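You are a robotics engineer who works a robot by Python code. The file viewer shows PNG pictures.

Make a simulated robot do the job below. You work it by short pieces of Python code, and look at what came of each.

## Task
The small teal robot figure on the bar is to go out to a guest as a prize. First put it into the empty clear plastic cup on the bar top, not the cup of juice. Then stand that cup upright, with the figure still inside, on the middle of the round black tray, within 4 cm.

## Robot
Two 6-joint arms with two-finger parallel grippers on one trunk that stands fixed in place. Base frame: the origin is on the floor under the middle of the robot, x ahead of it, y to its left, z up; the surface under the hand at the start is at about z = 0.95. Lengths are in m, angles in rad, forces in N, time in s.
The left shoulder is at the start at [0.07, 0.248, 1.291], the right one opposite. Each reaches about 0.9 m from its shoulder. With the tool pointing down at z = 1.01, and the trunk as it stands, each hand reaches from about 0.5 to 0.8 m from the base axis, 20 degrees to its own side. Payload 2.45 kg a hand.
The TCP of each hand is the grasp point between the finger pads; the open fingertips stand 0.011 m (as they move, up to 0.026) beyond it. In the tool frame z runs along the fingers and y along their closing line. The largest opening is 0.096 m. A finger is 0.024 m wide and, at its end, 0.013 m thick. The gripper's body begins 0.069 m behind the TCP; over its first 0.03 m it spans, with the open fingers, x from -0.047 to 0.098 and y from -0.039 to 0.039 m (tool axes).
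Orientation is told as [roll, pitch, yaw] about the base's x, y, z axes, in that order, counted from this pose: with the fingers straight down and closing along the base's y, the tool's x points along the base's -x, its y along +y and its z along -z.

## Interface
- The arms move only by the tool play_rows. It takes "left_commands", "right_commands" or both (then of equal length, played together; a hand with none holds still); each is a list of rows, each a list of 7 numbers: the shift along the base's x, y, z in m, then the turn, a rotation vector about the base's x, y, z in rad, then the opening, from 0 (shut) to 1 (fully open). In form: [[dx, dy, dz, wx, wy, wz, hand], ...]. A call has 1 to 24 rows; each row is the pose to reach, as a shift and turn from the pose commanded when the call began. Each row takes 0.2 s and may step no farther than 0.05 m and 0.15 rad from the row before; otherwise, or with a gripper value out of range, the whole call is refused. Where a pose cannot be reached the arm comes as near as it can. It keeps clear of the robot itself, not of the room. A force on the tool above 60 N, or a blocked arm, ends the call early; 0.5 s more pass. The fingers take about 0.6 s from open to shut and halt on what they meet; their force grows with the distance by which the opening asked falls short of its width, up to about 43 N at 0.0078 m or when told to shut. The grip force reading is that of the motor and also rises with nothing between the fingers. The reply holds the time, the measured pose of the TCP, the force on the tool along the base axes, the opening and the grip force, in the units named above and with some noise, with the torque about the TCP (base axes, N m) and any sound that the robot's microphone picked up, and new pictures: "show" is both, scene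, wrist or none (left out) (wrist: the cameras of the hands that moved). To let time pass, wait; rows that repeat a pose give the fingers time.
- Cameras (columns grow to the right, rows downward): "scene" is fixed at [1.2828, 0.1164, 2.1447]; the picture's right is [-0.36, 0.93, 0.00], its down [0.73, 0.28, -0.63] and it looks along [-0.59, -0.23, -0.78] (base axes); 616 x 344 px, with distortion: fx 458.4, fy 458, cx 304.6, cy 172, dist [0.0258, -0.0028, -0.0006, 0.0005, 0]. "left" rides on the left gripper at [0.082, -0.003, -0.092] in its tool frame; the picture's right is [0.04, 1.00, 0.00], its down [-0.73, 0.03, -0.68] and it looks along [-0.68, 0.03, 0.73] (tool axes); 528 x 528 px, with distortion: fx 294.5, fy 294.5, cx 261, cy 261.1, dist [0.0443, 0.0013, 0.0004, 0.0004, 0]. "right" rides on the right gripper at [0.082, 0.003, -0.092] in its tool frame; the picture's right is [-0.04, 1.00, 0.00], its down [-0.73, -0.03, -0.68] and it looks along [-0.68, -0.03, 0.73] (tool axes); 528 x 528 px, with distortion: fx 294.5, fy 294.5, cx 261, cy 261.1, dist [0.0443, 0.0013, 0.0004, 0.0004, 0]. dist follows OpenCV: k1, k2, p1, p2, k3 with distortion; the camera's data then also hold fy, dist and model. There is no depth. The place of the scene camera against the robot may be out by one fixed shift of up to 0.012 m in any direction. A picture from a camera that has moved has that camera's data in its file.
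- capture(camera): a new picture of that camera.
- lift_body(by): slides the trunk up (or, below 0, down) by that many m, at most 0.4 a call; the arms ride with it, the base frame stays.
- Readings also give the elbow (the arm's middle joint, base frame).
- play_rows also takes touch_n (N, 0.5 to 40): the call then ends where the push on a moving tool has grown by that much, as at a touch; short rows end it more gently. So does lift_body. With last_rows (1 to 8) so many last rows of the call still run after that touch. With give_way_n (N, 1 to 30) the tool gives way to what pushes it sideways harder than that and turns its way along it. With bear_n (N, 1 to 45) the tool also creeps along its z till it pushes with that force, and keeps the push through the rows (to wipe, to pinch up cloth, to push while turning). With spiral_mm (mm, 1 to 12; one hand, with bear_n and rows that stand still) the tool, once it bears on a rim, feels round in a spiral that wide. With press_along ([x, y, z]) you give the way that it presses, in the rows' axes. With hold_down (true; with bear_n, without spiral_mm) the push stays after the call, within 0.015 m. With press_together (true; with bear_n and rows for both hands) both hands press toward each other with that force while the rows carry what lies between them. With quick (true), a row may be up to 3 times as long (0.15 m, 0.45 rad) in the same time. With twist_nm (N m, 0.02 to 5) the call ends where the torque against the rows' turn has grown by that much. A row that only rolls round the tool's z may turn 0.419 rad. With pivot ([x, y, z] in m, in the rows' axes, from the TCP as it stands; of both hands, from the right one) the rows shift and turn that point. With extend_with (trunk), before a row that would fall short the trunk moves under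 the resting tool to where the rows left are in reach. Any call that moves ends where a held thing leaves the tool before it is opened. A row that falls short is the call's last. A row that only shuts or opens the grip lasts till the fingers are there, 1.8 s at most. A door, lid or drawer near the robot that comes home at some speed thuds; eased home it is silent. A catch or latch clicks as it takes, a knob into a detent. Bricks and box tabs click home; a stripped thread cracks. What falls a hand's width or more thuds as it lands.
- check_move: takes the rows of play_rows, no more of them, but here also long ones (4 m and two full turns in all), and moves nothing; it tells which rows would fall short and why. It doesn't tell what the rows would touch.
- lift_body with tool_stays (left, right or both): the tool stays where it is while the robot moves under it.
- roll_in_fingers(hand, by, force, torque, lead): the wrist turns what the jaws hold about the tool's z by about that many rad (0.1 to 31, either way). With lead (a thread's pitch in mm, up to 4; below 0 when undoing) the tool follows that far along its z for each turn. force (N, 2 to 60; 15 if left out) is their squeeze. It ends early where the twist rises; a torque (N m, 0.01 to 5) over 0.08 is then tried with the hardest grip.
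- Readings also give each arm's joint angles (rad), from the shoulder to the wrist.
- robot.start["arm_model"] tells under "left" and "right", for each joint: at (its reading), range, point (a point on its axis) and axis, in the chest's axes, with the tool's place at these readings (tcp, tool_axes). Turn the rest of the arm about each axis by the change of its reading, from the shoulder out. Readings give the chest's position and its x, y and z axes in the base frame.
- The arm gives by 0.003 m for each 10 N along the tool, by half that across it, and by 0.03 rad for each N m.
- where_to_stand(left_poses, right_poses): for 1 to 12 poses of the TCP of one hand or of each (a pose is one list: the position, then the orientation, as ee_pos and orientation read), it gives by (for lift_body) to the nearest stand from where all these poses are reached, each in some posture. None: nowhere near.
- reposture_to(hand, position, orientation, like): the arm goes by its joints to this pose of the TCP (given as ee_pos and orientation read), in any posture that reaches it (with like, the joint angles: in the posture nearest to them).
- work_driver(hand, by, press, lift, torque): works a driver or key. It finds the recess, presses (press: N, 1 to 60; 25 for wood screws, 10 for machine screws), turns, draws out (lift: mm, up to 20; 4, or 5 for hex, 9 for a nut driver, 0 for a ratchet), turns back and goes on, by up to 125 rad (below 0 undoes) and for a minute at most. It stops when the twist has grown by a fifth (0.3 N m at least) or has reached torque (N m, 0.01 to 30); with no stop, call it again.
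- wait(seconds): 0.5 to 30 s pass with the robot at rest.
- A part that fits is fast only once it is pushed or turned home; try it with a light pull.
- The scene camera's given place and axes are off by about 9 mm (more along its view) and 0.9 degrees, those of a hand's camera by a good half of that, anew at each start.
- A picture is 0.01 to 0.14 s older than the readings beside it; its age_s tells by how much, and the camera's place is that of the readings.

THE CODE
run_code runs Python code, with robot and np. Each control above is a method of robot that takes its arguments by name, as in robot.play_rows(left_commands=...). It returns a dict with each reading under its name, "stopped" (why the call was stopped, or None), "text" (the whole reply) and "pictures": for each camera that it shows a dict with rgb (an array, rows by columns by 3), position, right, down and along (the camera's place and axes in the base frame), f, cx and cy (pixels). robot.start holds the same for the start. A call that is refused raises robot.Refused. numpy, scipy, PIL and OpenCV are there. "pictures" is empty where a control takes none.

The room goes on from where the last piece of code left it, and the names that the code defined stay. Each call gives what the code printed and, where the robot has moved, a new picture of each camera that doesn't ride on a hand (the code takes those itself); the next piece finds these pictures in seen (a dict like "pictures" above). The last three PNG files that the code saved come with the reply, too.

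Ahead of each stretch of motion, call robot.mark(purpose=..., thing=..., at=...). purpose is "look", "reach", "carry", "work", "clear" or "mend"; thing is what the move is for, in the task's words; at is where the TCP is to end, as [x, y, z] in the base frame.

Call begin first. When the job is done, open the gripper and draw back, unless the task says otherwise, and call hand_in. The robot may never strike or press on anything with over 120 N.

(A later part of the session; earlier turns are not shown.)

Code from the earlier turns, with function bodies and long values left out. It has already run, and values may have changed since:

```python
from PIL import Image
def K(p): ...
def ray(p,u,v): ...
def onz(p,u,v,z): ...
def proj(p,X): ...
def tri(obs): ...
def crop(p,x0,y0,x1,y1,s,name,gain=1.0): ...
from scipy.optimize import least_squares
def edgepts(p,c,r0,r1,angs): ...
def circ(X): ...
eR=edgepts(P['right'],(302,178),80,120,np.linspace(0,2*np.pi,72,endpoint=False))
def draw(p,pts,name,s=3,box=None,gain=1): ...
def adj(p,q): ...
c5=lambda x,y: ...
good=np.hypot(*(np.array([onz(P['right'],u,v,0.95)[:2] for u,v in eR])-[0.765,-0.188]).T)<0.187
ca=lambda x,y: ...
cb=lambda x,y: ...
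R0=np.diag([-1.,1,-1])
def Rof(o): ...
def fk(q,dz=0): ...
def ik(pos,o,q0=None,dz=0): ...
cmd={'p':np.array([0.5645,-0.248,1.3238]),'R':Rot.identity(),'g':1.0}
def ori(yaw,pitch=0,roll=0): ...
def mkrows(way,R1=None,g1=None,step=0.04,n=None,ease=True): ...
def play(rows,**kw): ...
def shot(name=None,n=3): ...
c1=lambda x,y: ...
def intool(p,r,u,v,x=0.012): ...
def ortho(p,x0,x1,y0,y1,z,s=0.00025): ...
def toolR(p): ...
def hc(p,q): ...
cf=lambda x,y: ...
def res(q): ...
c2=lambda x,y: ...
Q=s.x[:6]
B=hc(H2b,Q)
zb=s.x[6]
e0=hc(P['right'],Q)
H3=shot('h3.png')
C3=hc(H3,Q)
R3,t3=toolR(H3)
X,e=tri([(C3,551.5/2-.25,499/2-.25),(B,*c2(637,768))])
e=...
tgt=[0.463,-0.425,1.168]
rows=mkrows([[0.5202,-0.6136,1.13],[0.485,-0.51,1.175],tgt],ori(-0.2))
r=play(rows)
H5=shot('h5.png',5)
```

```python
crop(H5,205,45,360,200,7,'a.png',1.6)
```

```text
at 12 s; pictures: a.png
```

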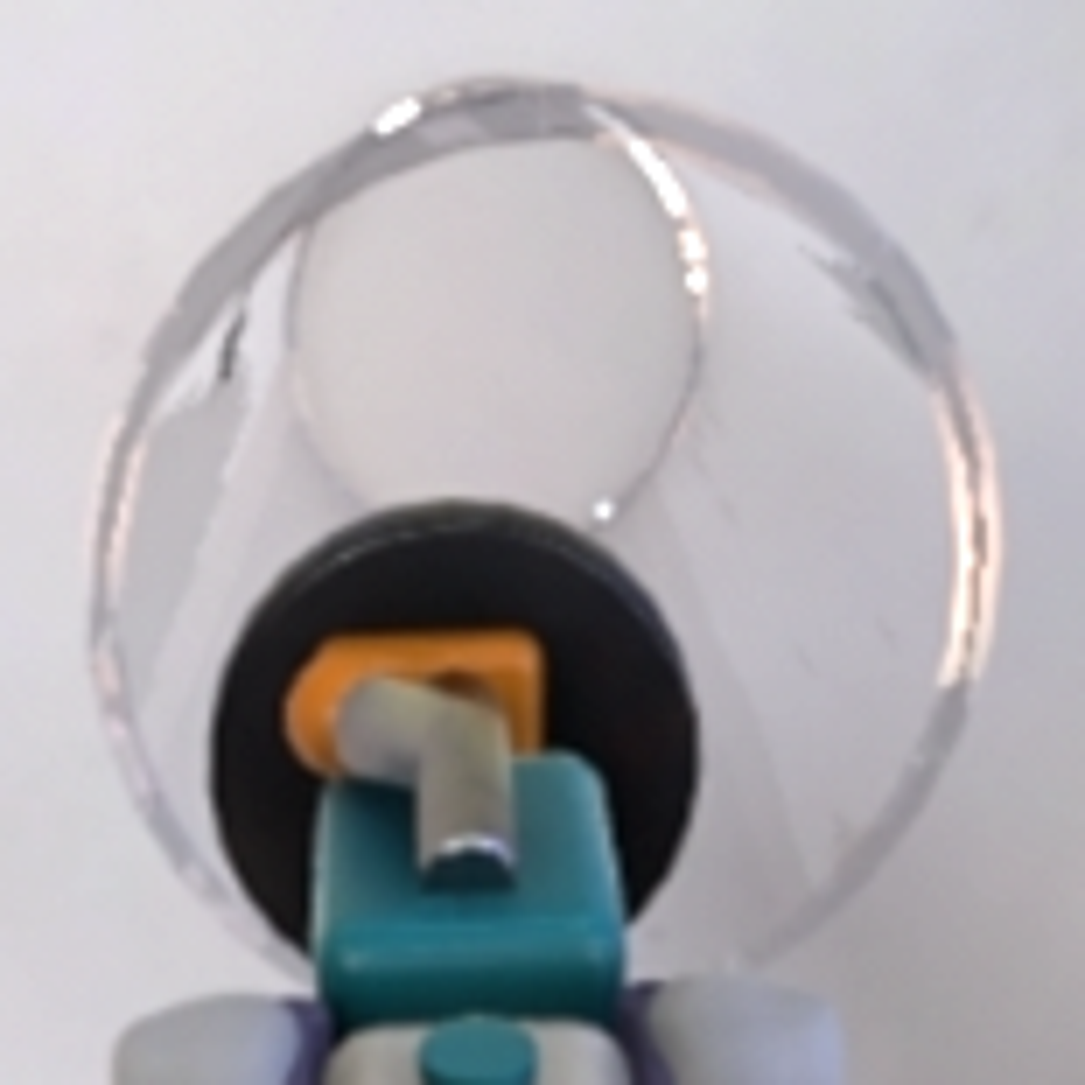

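```python
C5=hc(H5,Q);c_=lambda x,y:(205+(x+.5)/7-.5,45+(y+.5)/7-.5)
rim=[c_(*x) for x in[(290,985),(185,893),(115,760),(87,640),(100,450),(143,350),(210,255),(320,160),(640,92),(810,165),(900,250),(965,360),(1003,520),(970,715),(925,820),(770,965)]]
bot=[c_(*x) for x in[(355,503),(300,420),(288,320),(300,230),(480,76),(630,125),(705,250),(708,340),(680,440),(620,515)]]
for z in(1.045,1.05,1.055,1.06,1.065,1.07):print(z,circ(np.array([onz(C5,u,v,z) for u,v in rim])))
for z in(0.954,0.958):print(z,circ(np.array([onz(C5,u,v,z) for u,v in bot])))
R5,t5=toolR(H5);print(t5)
# check with the stain corners
for u5,u2 in[((162,465),(390,207)),((170,507),(333,290))]:
    print(tri([(C5,u5[0]/2-.25,u5[1]/2-.25),(B,u2[0]/2-.25,u2[1]/2-.25)]))
```

```text
1.045 (array([ 0.46998196, -0.41662358,  0.04607252]), np.float64(0.00018661292461752063))
1.05 (array([ 0.46809269, -0.41652663,  0.04500159]), np.float64(0.00018228394042597504))
1.055 (array([ 0.46620343, -0.4164297 ,  0.04393065]), np.float64(0.00017795427748170528))
1.06 (array([ 0.46431417, -0.41633278,  0.04285972]), np.float64(0.00017362415943608656))
1.065 (array([ 0.46242492, -0.41623587,  0.04178879]), np.float64(0.00016929304502051254))
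1.07 (array([ 0.46053568, -0.41613899,  0.04071787]), np.float64(0.00016496148435716368))
0.954 (array([ 0.46479096, -0.41591375,  0.02781776]), np.float64(0.00016082246856378817))
0.958 (array([ 0.46379666, -0.41586869,  0.02745426]), np.float64(0.00015873539443744117))
[ 0.46158825 -0.42480539  1.16857144]
(array([ 0.56287695, -0.69545224,  0.9497808 ]), [np.float64(0.00031538408078419654), np.float64(0.00031538408078404546)])
(array([ 0.59696905, -0.71343595,  0.95009543]), [np.float64(0.0009054721968353534), np.float64(0.0009054721968352817)])
at 12 s; pictures: none, as the robot has not moved
```

```python
tgt=[0.4659,-0.4163,1.048]
rows=mkrows([[0.4659,-0.4163,1.15],tgt],n=7)
print(np.round(np.array(rows)[:,:3]+cmd['p'],4))
robot.mark(purpose='carry',thing='small teal robot figure',at=[0.4659,-0.4163,1.036])
r=play(rows)
H6=shot('h6.png')
if not r['stopped'] and np.linalg.norm(r['right_wrist_force'])<2.5:
    rows=mkrows([[0.4659,-0.4163,1.033]],n=7,ease=False)
    r=play(rows,touch_n=2.0)
    H7=shot('h7.png')
```

```text
[[ 0.4646 -0.4202  1.1571]
 [ 0.4655 -0.4174  1.14  ]
 [ 0.4658 -0.4166  1.1195]
 [ 0.4659 -0.4163  1.0979]
 [ 0.4659 -0.4163  1.0774]
 [ 0.4659 -0.4163  1.06  ]
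 [ 0.4659 -0.4163  1.048 ]]
stopped None cmd [ 0.4659 -0.4163  1.048 ]
time_s: 13.7
right_ee_pos: [0.4644, -0.4155, 1.0474]
right_orientation: [0.0, 0.0, -0.2]
right_wrist_force: [-0.6, 0.2, -0.8]
right_torque: [-0.05, -0.01, -0.01]
right_width: 0.0193
right_finger_force: 43.0
right_joint angles: [2.47, 0.656, 0.0, 2.005, -1.012, -0.599, 0.675]
right_elbow: [0.2763, -0.4769, 1.5012]
right joints allow a turn about the tool's z of: [2.269, -3.665]
stopped stopped in row 6 (right hand): the force on the tool changed by as much as was asked; the commanded pose now lies on the row's line, as far along as the tool got cmd [ 0.4647 -0.4165  1.0374]
time_s: 15.4
right_ee_pos: [0.4647, -0.4165, 1.0374]
right_orientation: [0.0, 0.002, -0.2]
right_wrist_force: [0.8, 0.2, 1.3]
right_torque: [0.01, -0.01, -0.01]
right_width: 0.0193
right_finger_force: 43.0
right_joint angles: [2.443, 0.654, 0.0, 2.0, -1.023, -0.578, 0.682]
right_elbow: [0.2816, -0.4777, 1.4975]
right joints allow a turn about the tool's z of: [2.269, -3.665]
stopped in row 6 (right hand): the force on the tool changed by as much as was asked; the commanded pose now lies on the row's line, as far along as the tool got
at 15 s; pictures: scene, h6.png, h7.png
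```

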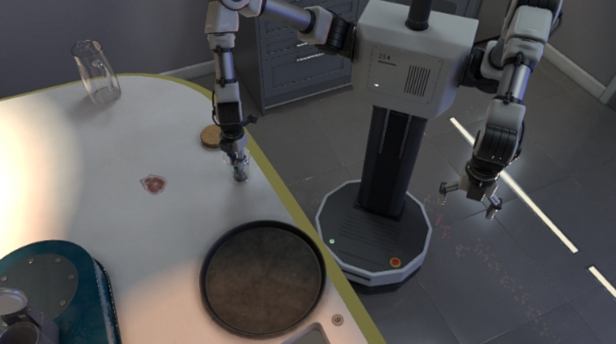

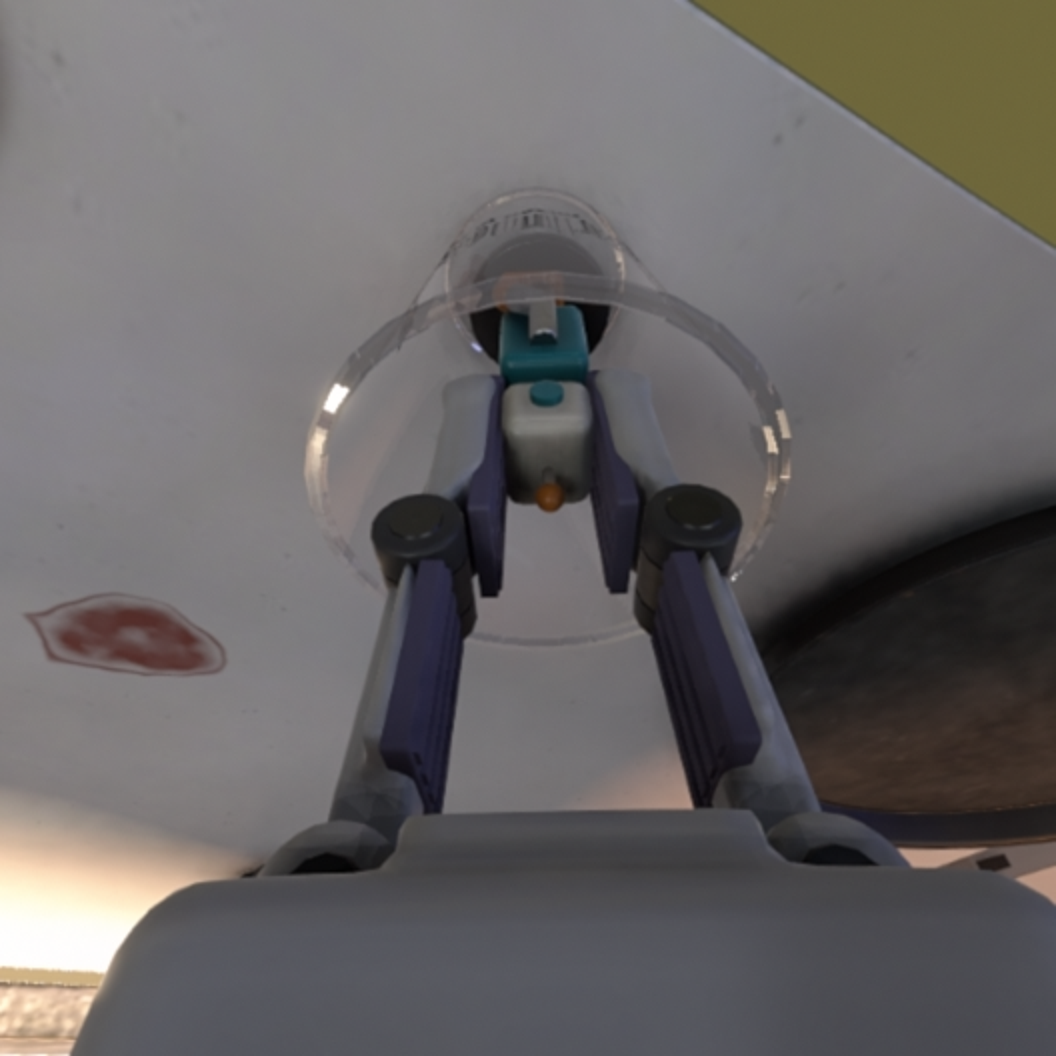

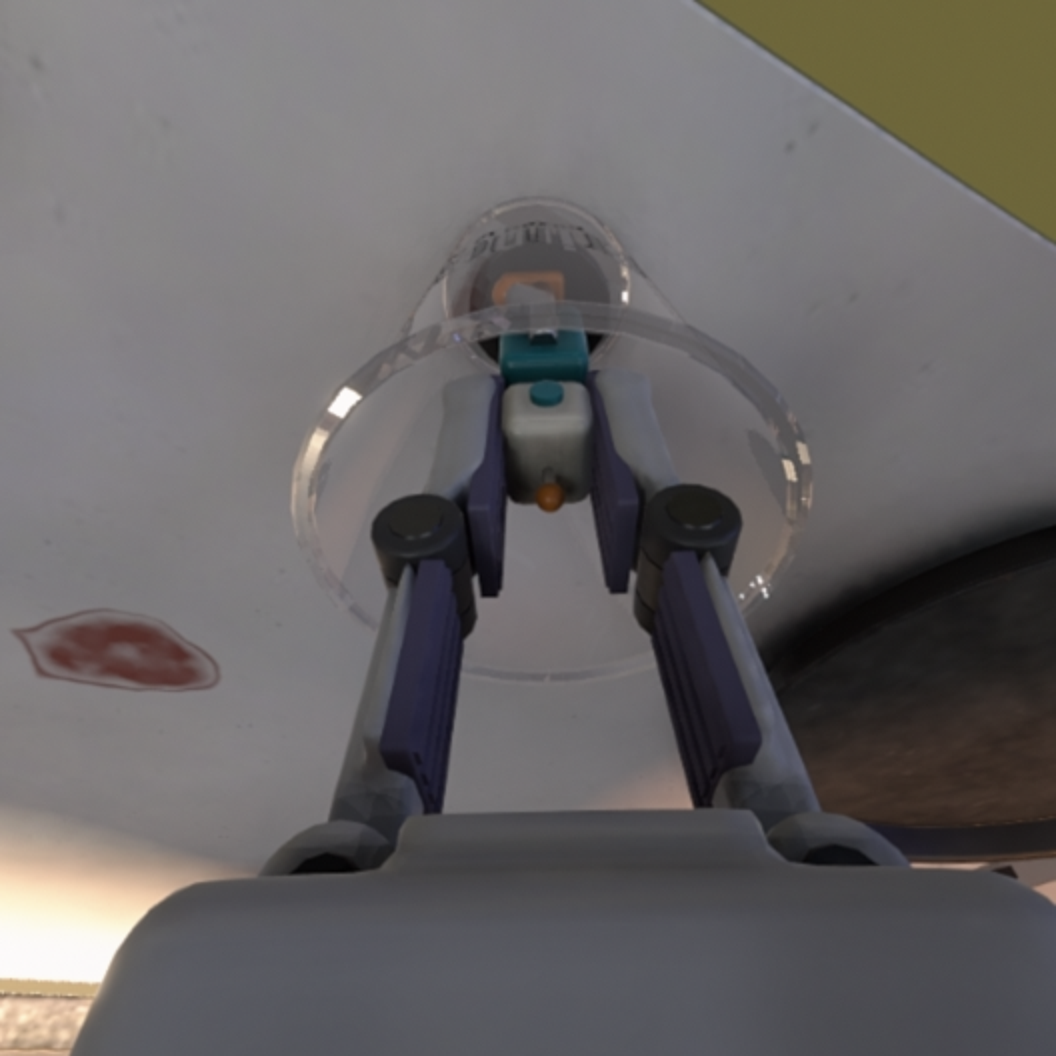

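```python
C6=hc(H6,Q);C7=hc(H7,Q);h=lambda L:[(x/2-.25,y/2-.25) for x,y in L]
crop(H7,135,140,420,350,5,'a.png',1.7)
rim7=h([(376,628),(330,595),(298,548),(291,495),(302,447),(335,392),(378,352),(440,320),(550,299),(650,309),(725,345),(785,398),(810,455),(812,505),(795,562),(770,596),(550,684),(470,675),(650,668)])
rim6=h([(380,590),(330,545),(305,480),(312,420),(345,362),(400,315),(540,271),(640,284),(720,325),(775,385),(792,450),(775,525),(740,578),(550,647),(470,640),(640,635)])
def rr(q):
    o_=[]
    for C,L in((C5,rim),(C6,rim6),(C7,rim7)):
        X=np.array([onz(C,u,v,q[2]) for u,v in L]);o_.append(np.hypot(X[:,0]-q[0],X[:,1]-q[1])-q[3])
    return np.concatenate(o_)
s=least_squares(rr,[0.4645,-0.416,1.06,0.043]);print(s.x,np.abs(s.fun).mean())
for C,L in((C5,rim),(C6,rim6),(C7,rim7)):print(circ(np.array([onz(C,u,v,s.x[2]) for u,v in L])))
cupc=s.x[:3];cupr=s.x[3]
```

```text
[ 0.46504441 -0.41605075  1.05813592  0.04346318] 0.0007254569767392666
(array([ 0.46501851, -0.41636891,  0.04325898]), np.float64(0.00017523852097854967))
(array([ 0.46628482, -0.41549564,  0.0435019 ]), np.float64(0.0003094446997092583))
(array([ 0.46407312, -0.41645182,  0.04363387]), np.float64(0.00031377776994651746))
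at 15 s; pictures: a.png
```

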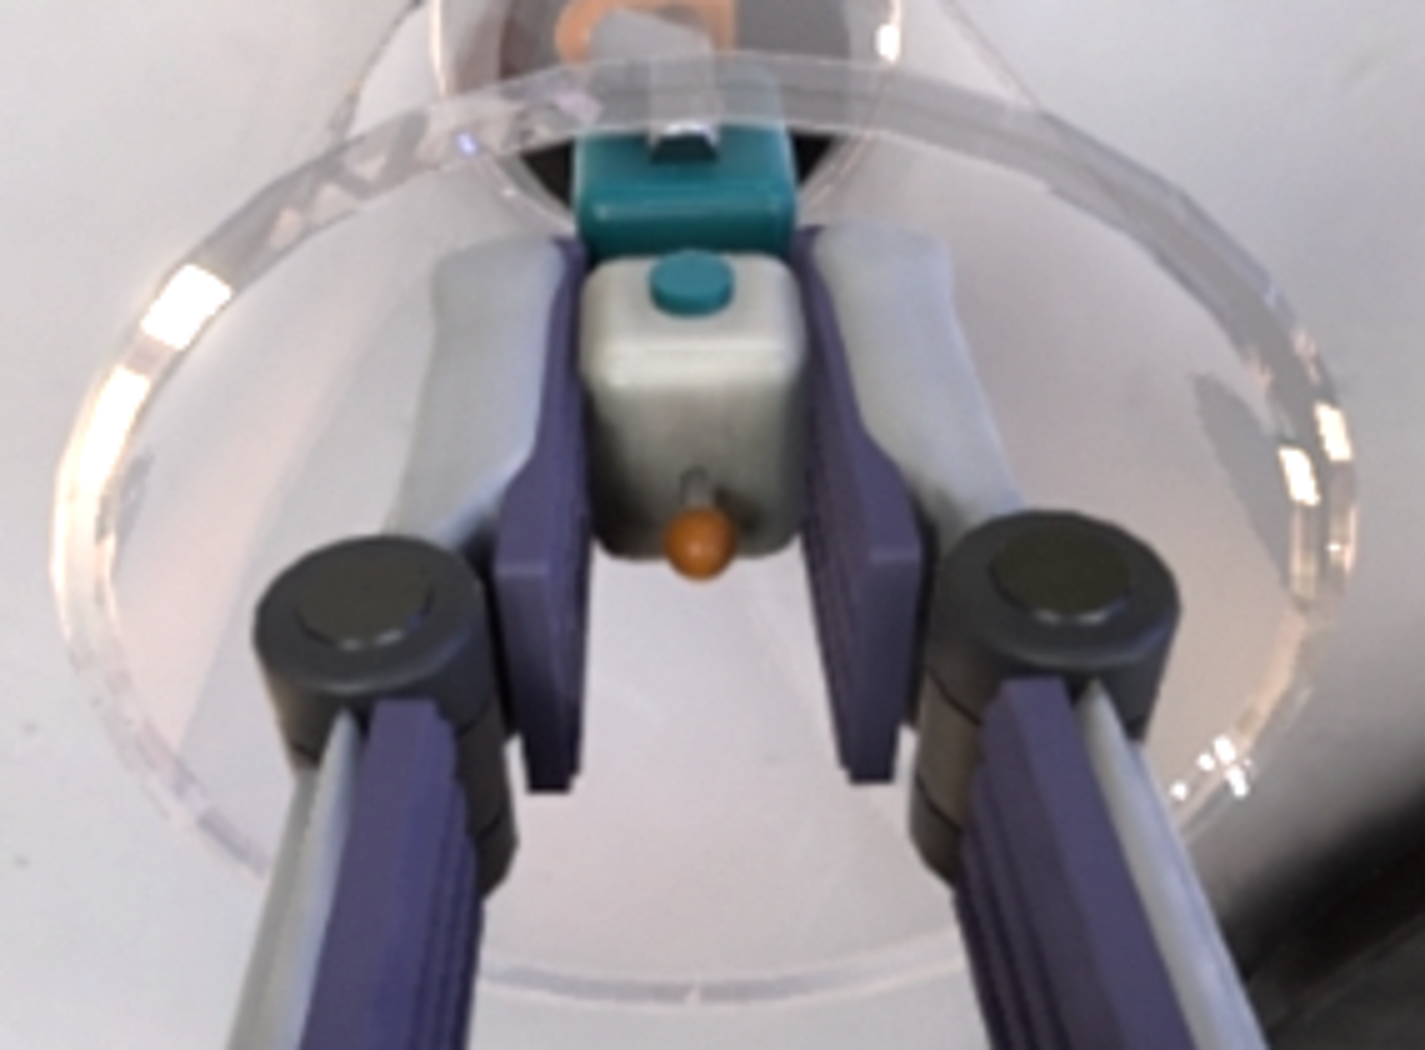

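```python
cmd['p']=np.array([0.4659,-0.4163,1.037]);cmd['R']=ori(-0.2)
robot.mark(purpose='clear',thing='small teal robot figure',at=[0.4659,-0.4163,1.097])
rows=[[0,0,0,0,0,0,0.28],[0,0,0.012,0,0,0,0.28],[0,0,0.036,0,0,0,0.28],[0,0,0.06,0,0,0,0.28]]
r=play(rows)
Rg=ori(-0.2,-0.28);tz=Rg.as_matrix()@R0@[0,0,1]
off=np.array([0.0012,-0.0002,0.0])
pre=cupc-0.035*tz+off
rows=mkrows([pre+[0.003,0,0.012],pre],Rg,1.0,n=5)
for i,g in enumerate([0.55,0.85,1,1,1]):rows[i][6]=g
print(np.round(np.array(rows)[:,:3]+cmd['p'],4));print(robot.check_move(right_commands=rows)['text'])
robot.mark(purpose='reach',thing='empty clear plastic cup',at=[float(x) for x in pre])
r=play(rows)
H8=shot('h8.png',5)
```

```text
stopped None cmd [ 0.4659 -0.4163  1.097 ]
time_s: 17.0
right_ee_pos: [0.4634, -0.4165, 1.0996]
right_orientation: [0.0, 0.005, -0.2]
right_wrist_force: [1.0, -0.6, -0.6]
right_torque: [0.03, 0.02, -0.04]
right_width: 0.0263
right_finger_force: 0.0
right_joint angles: [2.602, 0.663, 0.0, 2.009, -0.929, -0.719, 0.606]
right_elbow: [0.2477, -0.4808, 1.5296]
right joints allow a turn about the tool's z of: [2.269, -3.491]
[[ 0.4641 -0.4157  1.099 ]
 [ 0.4611 -0.4148  1.1015]
 [ 0.4585 -0.4143  1.0984]
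 [ 0.4574 -0.4143  1.0945]
 [ 0.4568 -0.4143  1.0918]]
every row is in reach
stopped None cmd [ 0.4568 -0.4143  1.0918]
time_s: 18.4
right_ee_pos: [0.4557, -0.4139, 1.0943]
right_orientation: [0.004, -0.278, -0.201]
right_wrist_force: [0.0, 0.7, -0.1]
right_torque: [0.04, 0.01, -0.05]
right_width: 0.0956
right_finger_force: 0.1
right_joint angles: [2.712, 0.836, 0.0, 2.239, -1.623, -0.646, 1.183]
right_elbow: [0.2039, -0.5277, 1.5087]
right joints allow a turn about the tool's z of: [1.745, -4.189]
at 18 s; pictures: scene, h8.png
```

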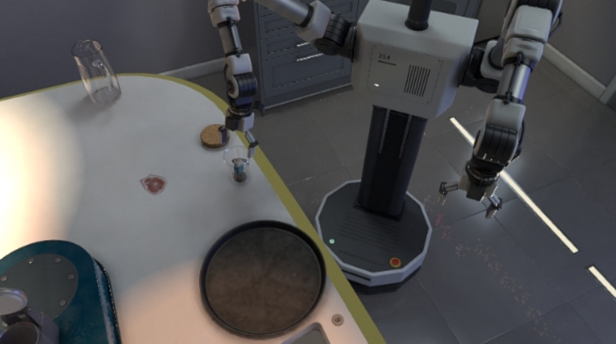

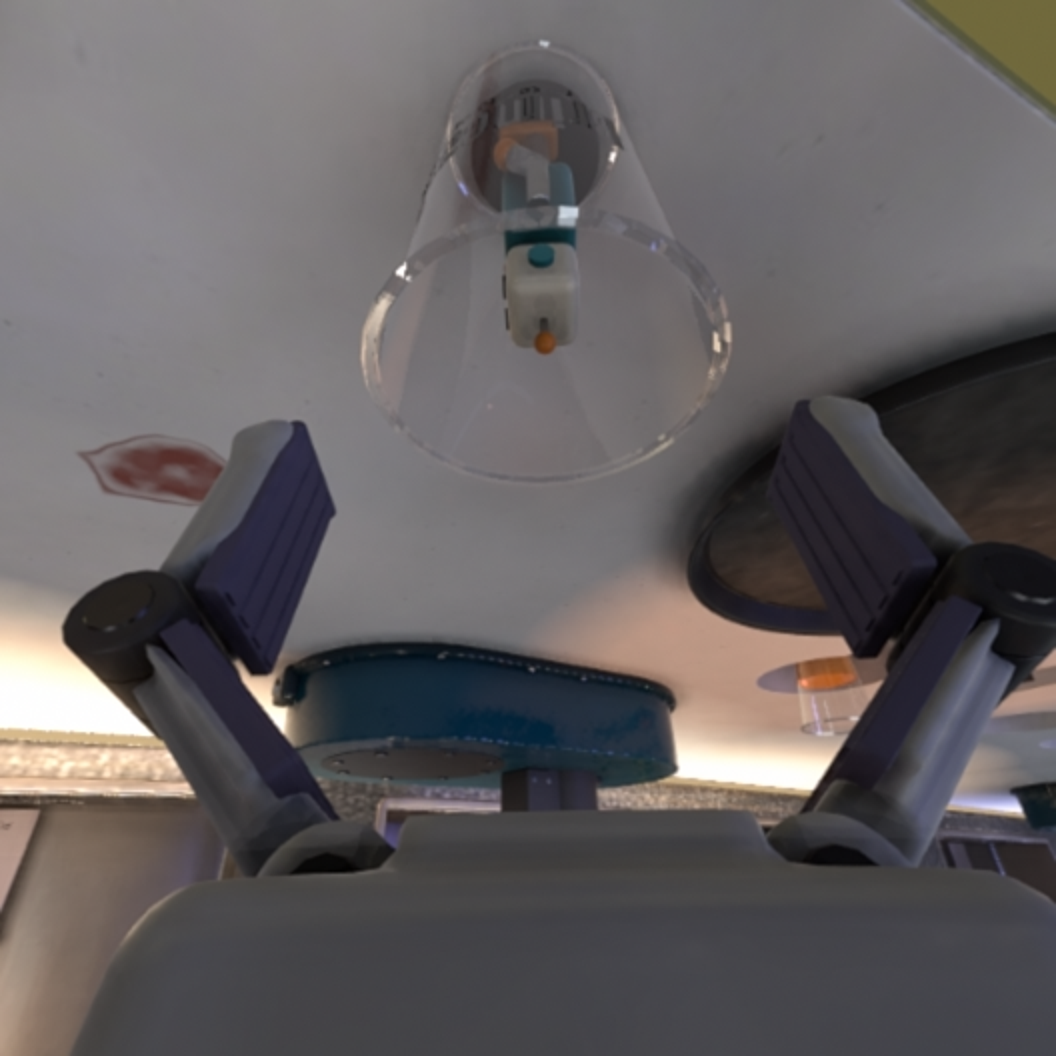

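```python
C8=hc(H8,Q);R8,t8=toolR(H8)
rim8=h([(361,350),(370,308),(400,263),(450,228),(545,206),(620,214),(685,248),(722,295),(732,340),(718,390),(670,443),(610,473),(540,484),(470,474),(410,440),(375,398)])
c8=circ(np.array([onz(C8,u,v,cupc[2]) for u,v in rim8]));print(c8,t8,R8.T@(np.r_[c8[0][:2],cupc[2]]-t8))
d=R8.T@(np.r_[c8[0][:2],cupc[2]]-t8)
if abs(d[1])<0.002 and abs(d[0])<0.005:
    tgt=cmd['p']+R8@[d[0]*0.5,d[1],0]+tz*0.045
    robot.mark(purpose='reach',thing='empty clear plastic cup',at=[float(x) for x in tgt])
    r=play(mkrows([tgt],n=4))
    H9=shot('h9.png',5)
```

```text
(array([ 0.46461059, -0.41499858,  0.04333198]), np.float64(0.0002435045169140171)) [ 0.45504332 -0.41377734  1.09384283] [0.00047554 0.00067584 0.03697783]
stopped None cmd [ 0.4689 -0.4161  1.0485]
time_s: 19.5
right_ee_pos: [0.4678, -0.4157, 1.0488]
right_orientation: [-0.002, -0.275, -0.198]
right_wrist_force: [-0.6, 0.5, 1.0]
right_torque: [-0.01, 0.0, 0.01]
right_width: 0.0956
right_finger_force: 0.1
right_joint angles: [2.546, 0.78, 0.0, 2.19, -1.772, -0.527, 1.33]
right_elbow: [0.2428, -0.5131, 1.4932]
right joints allow a turn about the tool's z of: [1.571, -4.363]
at 20 s; pictures: scene, h9.png
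```

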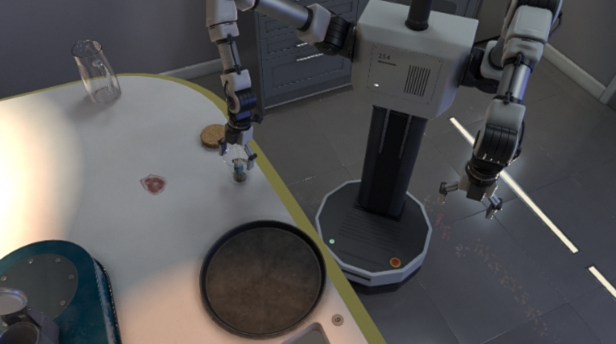

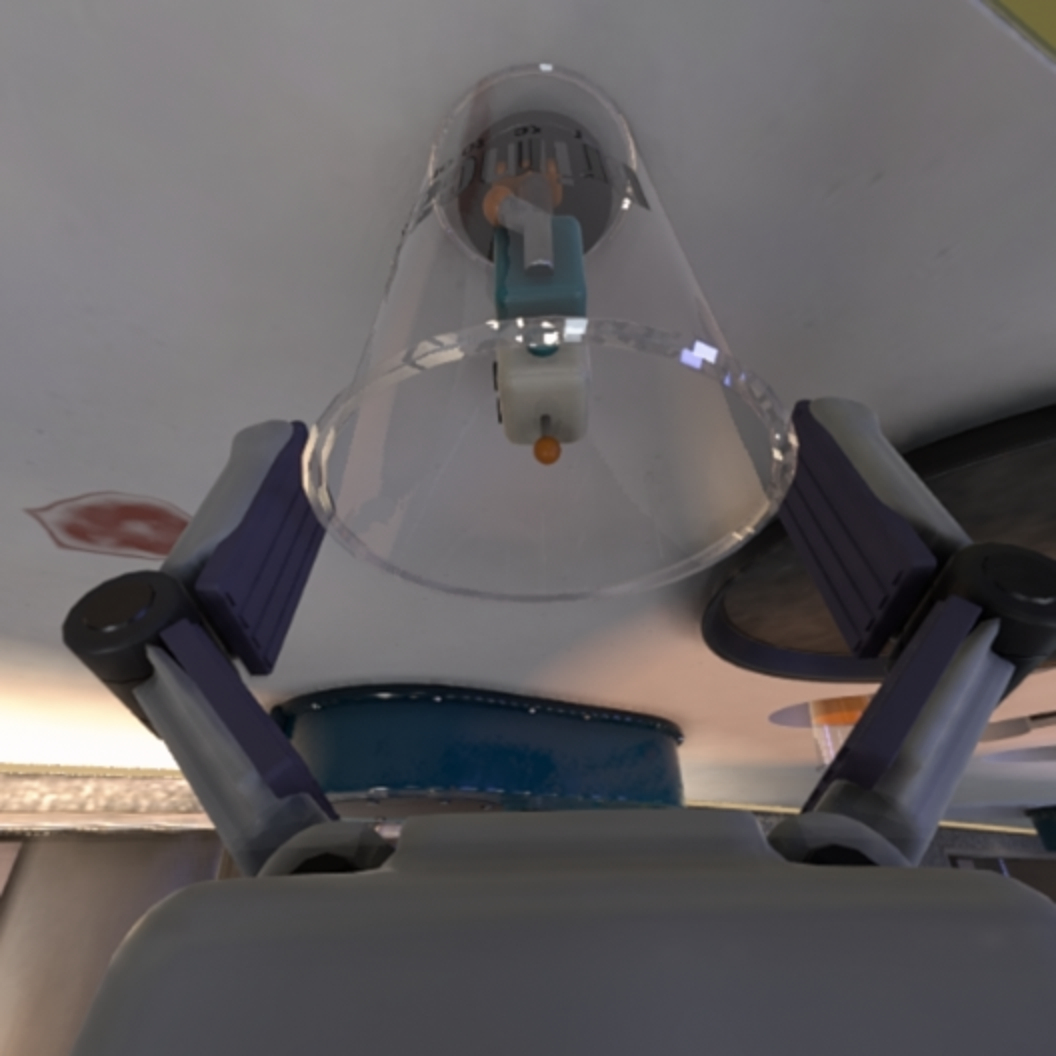

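```python
r=play([[0,0,0,0,0,0,0.86]])
H10=shot('h10.png',3)
```

```text
stopped None cmd [ 0.4689 -0.4161  1.0485]
time_s: 20.1
right_ee_pos: [0.4669, -0.4153, 1.0506]
right_orientation: [0.0, -0.275, -0.198]
right_wrist_force: [-0.3, 0.0, 2.3]
right_mean force: [-0.34, -0.09, 1.31]
right_torque: [-0.02, -0.02, 0.04]
right_width: 0.0836
right_finger_force: 3.6
right_joint angles: [2.548, 0.784, 0.0, 2.189, -1.765, -0.529, 1.321]
right_elbow: [0.2428, -0.5131, 1.4932]
right joints allow a turn about the tool's z of: [1.571, -4.363]
at 20 s; pictures: scene, h10.png
```

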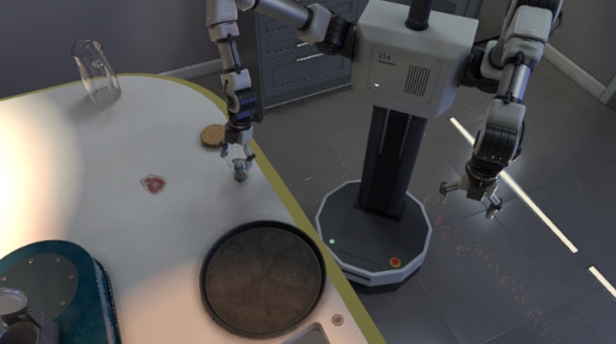

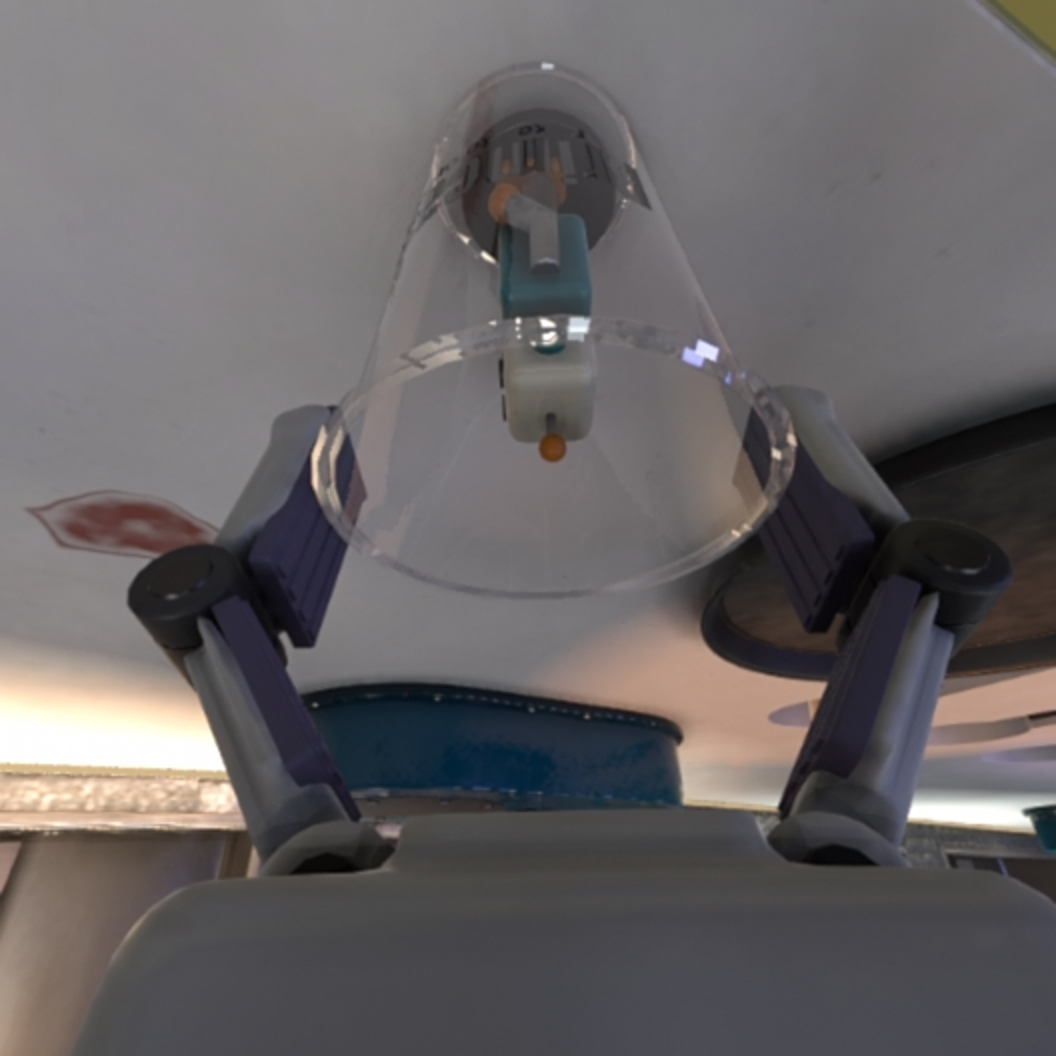

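```python
robot.mark(purpose='carry',thing='clear plastic cup with the figure',at=[0.765,-0.194,1.056])
r=play(mkrows([cmd['p']+[0.003,0.002,0.03]],n=3))
H11=shot('h11.png',3)
C9=hc(H9,Q)
far9=h([(702,630),(715,655),(745,671),(790,679),(850,681),(708,605)])
far5=h([(790,691),(850,698),(900,695),(960,685),(1010,668),(1050,648)])
for z in(0.97,0.975,0.98,0.985):
    c=circ(np.array([onz(e0,u,v,z) for u,v in eR[good]]))[0]
    print(z,c.round(4),[np.round([np.hypot(*(onz(C,u,v,z)[:2]-c[:2]))-c[2] for u,v in L],3) for C,L in((C9,far9),(C5,far5))])
```

```text
stopped stopped in row 3 (right hand): the held thing left the tool; the commanded pose is now the measured one cmd [ 0.4701 -0.4154  1.0804]
time_s: 21.5
right_ee_pos: [0.4701, -0.4154, 1.0804]
right_orientation: [-0.001, -0.275, -0.2]
right_wrist_force: [0.7, -0.4, 0.1]
right_torque: [0.01, -0.01, -0.02]
right_width: 0.082
right_finger_force: 0.1
right_joint angles: [2.634, 0.777, 0.0, 2.194, -1.627, -0.564, 1.204]
right_elbow: [0.2273, -0.5122, 1.5099]
right joints allow a turn about the tool's z of: [1.745, -4.189]
stopped in row 3 (right hand): the held thing left the tool; the commanded pose is now the measured one
0.97 [ 0.7641 -0.1938  0.1758] [array([-0.001,  0.005,  0.012,  0.013,  0.011, -0.003]), array([ 0.005,  0.006,  0.005,  0.004, -0.004, -0.014])]
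0.975 [ 0.761  -0.1944  0.1738] [array([ 0.001,  0.003,  0.005,  0.004, -0.001,  0.001]), array([ 0.003,  0.003,  0.   , -0.002, -0.009, -0.019])]
0.98 [ 0.7579 -0.1951  0.1719] [array([ 0.003,  0.001, -0.   , -0.005, -0.013,  0.005]), array([ 0.001, -0.001, -0.004, -0.007, -0.015, -0.024])]
0.985 [ 0.7548 -0.1957  0.1699] [array([ 0.006,  0.   , -0.004, -0.013, -0.024,  0.01 ]), array([-0.001, -0.004, -0.008, -0.012, -0.02 , -0.03 ])]
at 22 s; pictures: scene, h11.png
```

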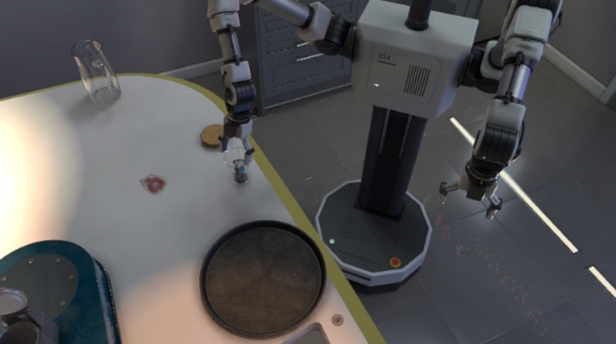

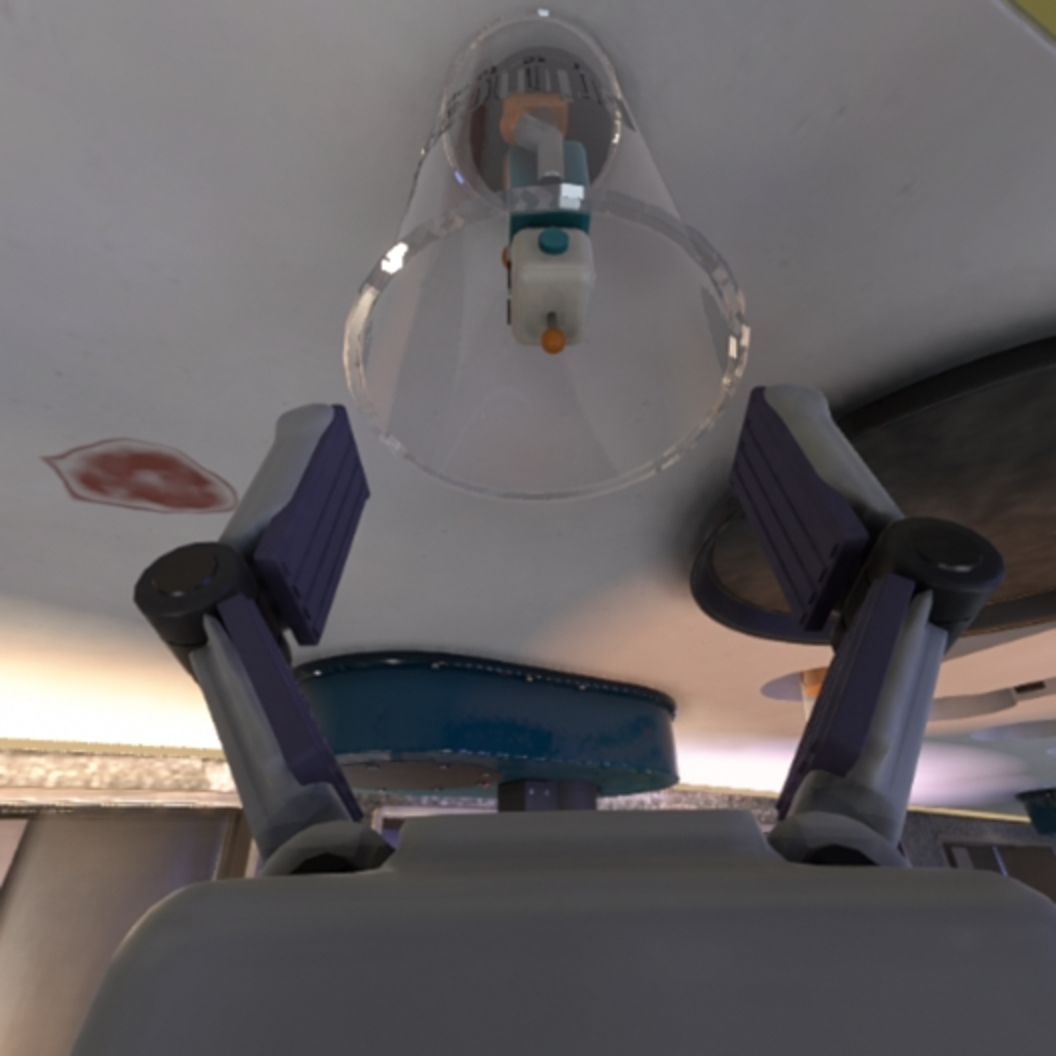

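```python
C11=hc(H11,Q);R11,t11=toolR(H11)
rim11=h([(343,350),(350,310),(385,258),(440,212),(545,183),(620,191),(690,226),(735,280),(750,340),(735,398),(680,457),(610,491),(540,501),(470,491),(400,454),(357,405)])
c11=circ(np.array([onz(C11,u,v,cupc[2]) for u,v in rim11]));print(c11,t11,R11.T@(np.r_[c11[0][:2],cupc[2]]-t11))
draw(H11,rim11,'a.png',4,(150,0,400,270),1.6)
a=np.hstack([H9['rgb'][130:350,100:450],H10['rgb'][130:350,100:450]][:1]);b=H10['rgb'][130:350,100:450]
Image.fromarray(np.clip(np.vstack([a,b])*1.7,0,255).astype(np.uint8)).resize((1050,1320),Image.BICUBIC).save('b.png')
print(toolR(H9)[1],toolR(H10)[1])
```

```text
(array([ 0.46738497, -0.41293594,  0.04240563]), np.float64(0.0008119729818696839)) [ 0.46906529 -0.41375386  1.08017263] [0.00773101 0.0004032  0.02071539]
[ 0.46730059 -0.41503919  1.04950379] [ 0.46776743 -0.41573983  1.0496691 ]
at 22 s; pictures: a.png, b.png
```

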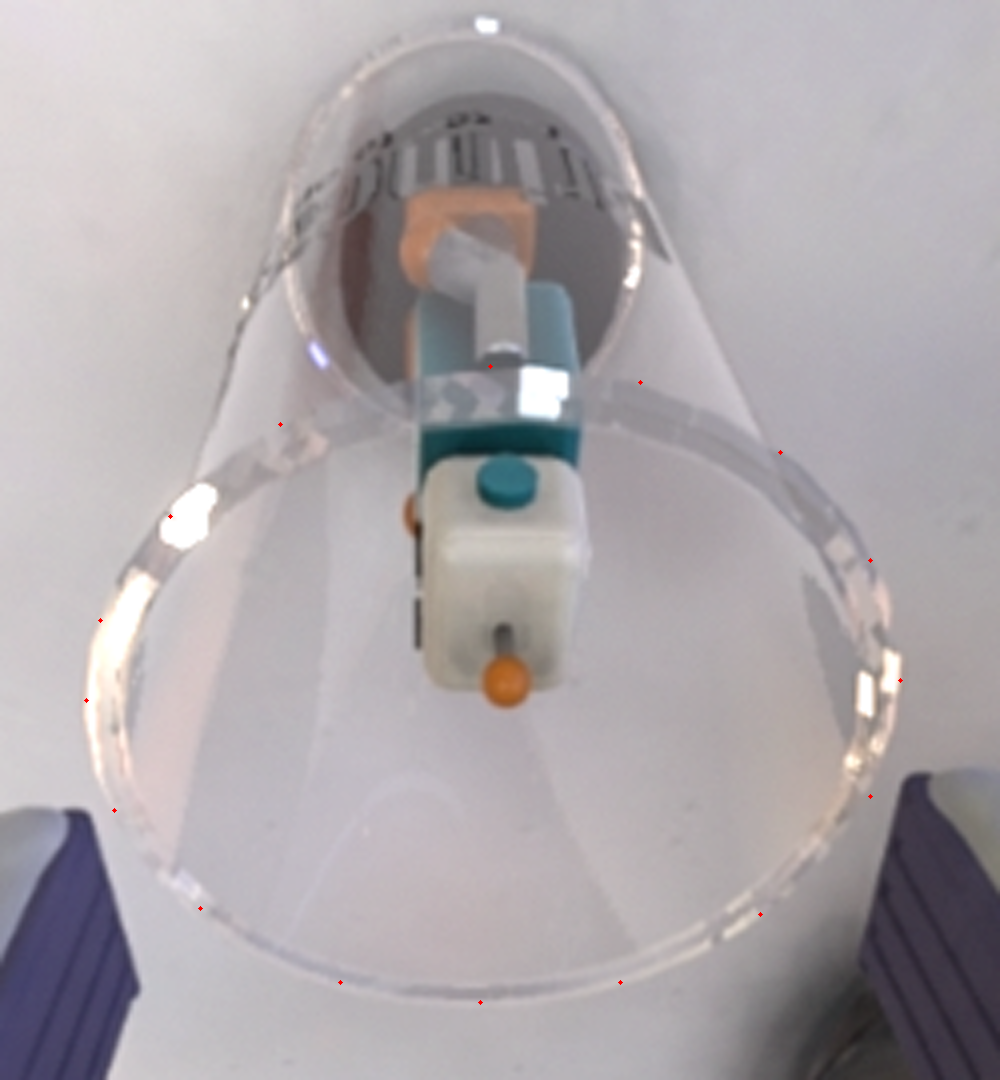

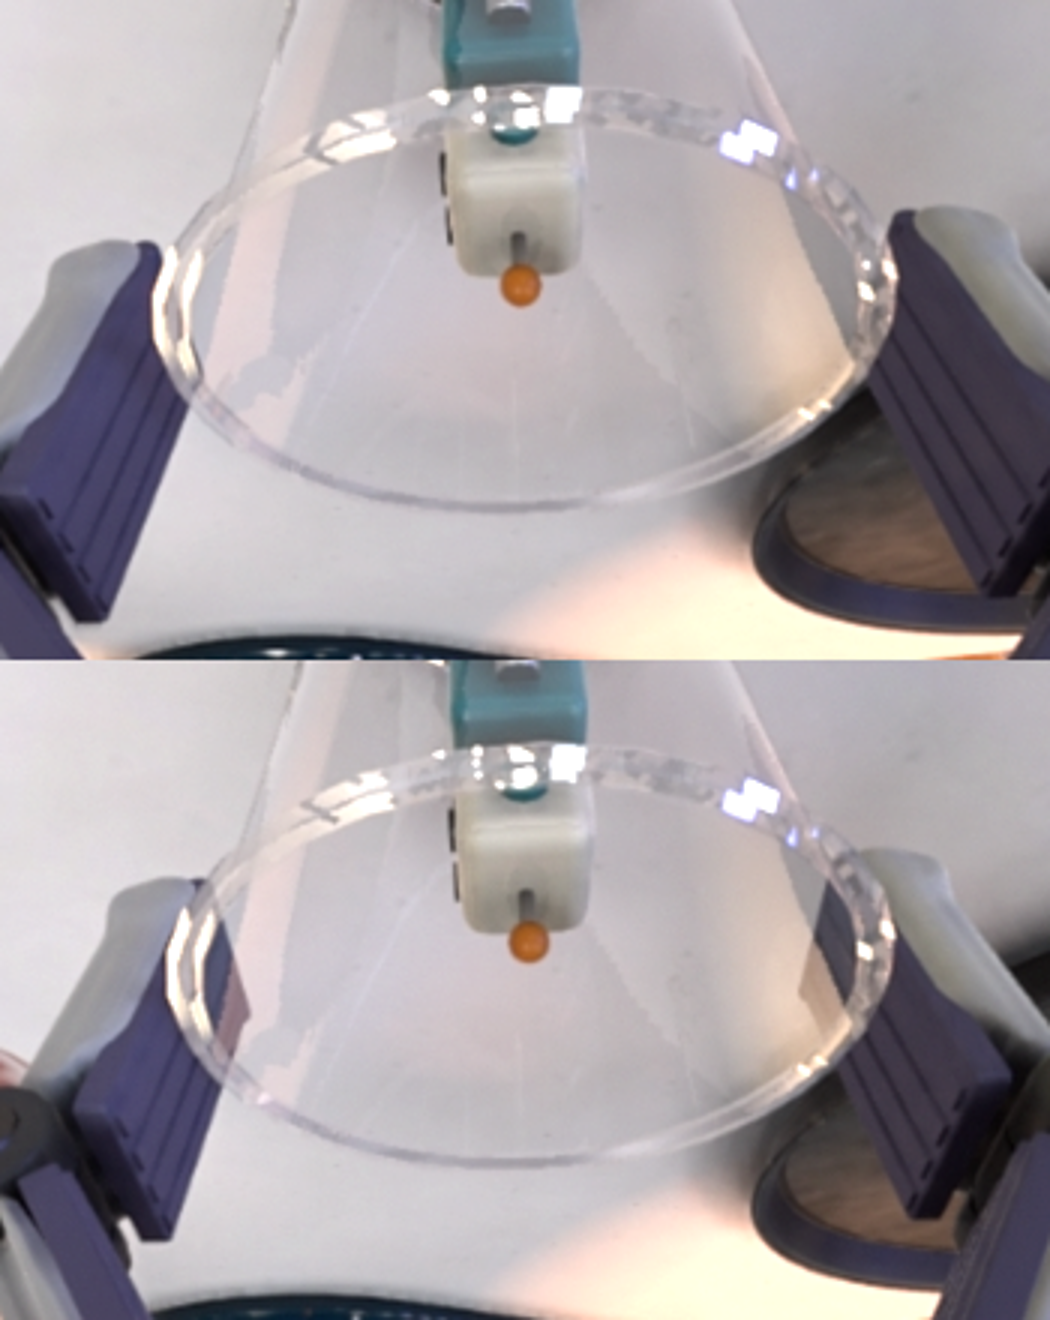

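```python
def ell(X):
    def f(q):
        d=X[:,:2]-q[:2];a=np.arctan2(d[:,1],d[:,0])+0.2
        return np.hypot(*d.T)-(q[2]+q[3]*np.cos(2*a)+q[4]*np.sin(2*a))
    s=least_squares(f,[X[:,0].mean(),X[:,1].mean(),.043,0,0]);return s.x.round(4),np.abs(s.fun).mean().round(5)
L=[(86,690),(92,640),(118,582),(200,478),(270,428),(340,395),(415,375),(490,366),(580,370),(650,388),(720,418),(785,455),(850,530),(885,590),(900,670),(893,720),(862,790),(825,850),(750,920),(620,978),(480,1000),(340,981),(240,935),(165,880),(110,780)]
L=[(150+(x+.5)/4-.5,(y+.5)/4-.5) for x,y in L]
print('now',ell(np.array([onz(C11,u,v,cupc[2]) for u,v in L])))
print('before',ell(np.array([onz(C8,u,v,cupc[2]) for u,v in rim8])))
H11b=shot(n=8);C11b=hc(H11b,Q);print('again',ell(np.array([onz(C11b,u,v,cupc[2]) for u,v in L])),toolR(H11b)[1])
o=[ortho(p,0.41,0.52,-0.47,-0.36,cupc[2],0.0002) for p in(C8,hc(H10,Q),C11b)]
Image.fromarray(np.clip((np.hstack(o).astype(float)-50)*2.5,0,255).astype(np.uint8)).save('a.png')
```

```text
now (array([ 4.670e-01, -4.131e-01,  4.210e-02,  1.000e-03,  3.000e-04]), np.float64(0.00021))
before (array([ 4.646e-01, -4.149e-01,  4.330e-02,  2.000e-04,  3.000e-04]), np.float64(0.00017))
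again (array([ 4.670e-01, -4.131e-01,  4.210e-02,  1.000e-03,  3.000e-04]), np.float64(0.00021)) [ 0.46906529 -0.41375386  1.08017263]
at 22 s; pictures: a.png
```

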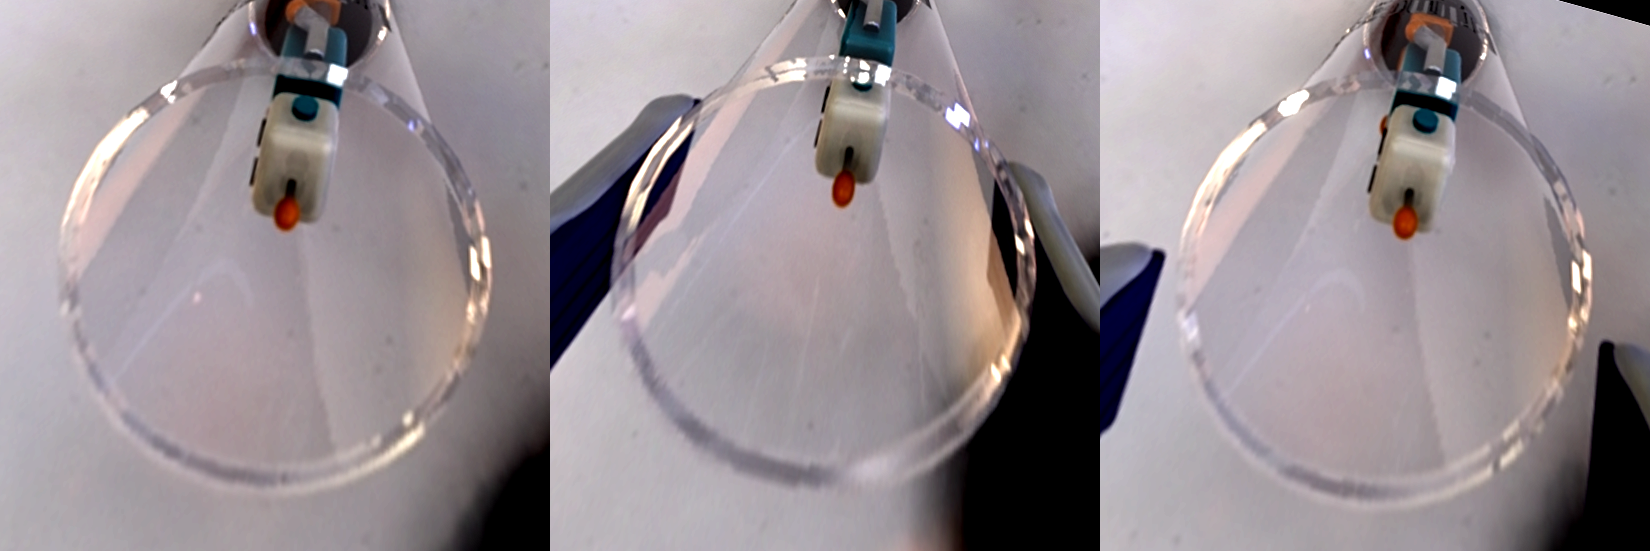

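```python
r=robot.wait(seconds=2.0);print(r['right_ee_pos'],r['right_width'],r['right_finger_force'],r['right_wrist_force'])
H12=shot(n=6);C12=hc(H12,Q)
a=H11b['rgb'][0:270,150:400];b=H12['rgb'][0:270,150:400]
Image.fromarray(np.clip(np.hstack([a,b])*1.6,0,255).astype(np.uint8)).resize((1750,945),Image.BICUBIC).save('a.png')
print(np.abs(a.astype(float)-b).mean())
```

```text
[0.4701, -0.4155, 1.0803] 0.082 0.0 [-0.3, 0.4, -0.3]
0.9090518518518519
at 24 s; pictures: scene, a.png
```

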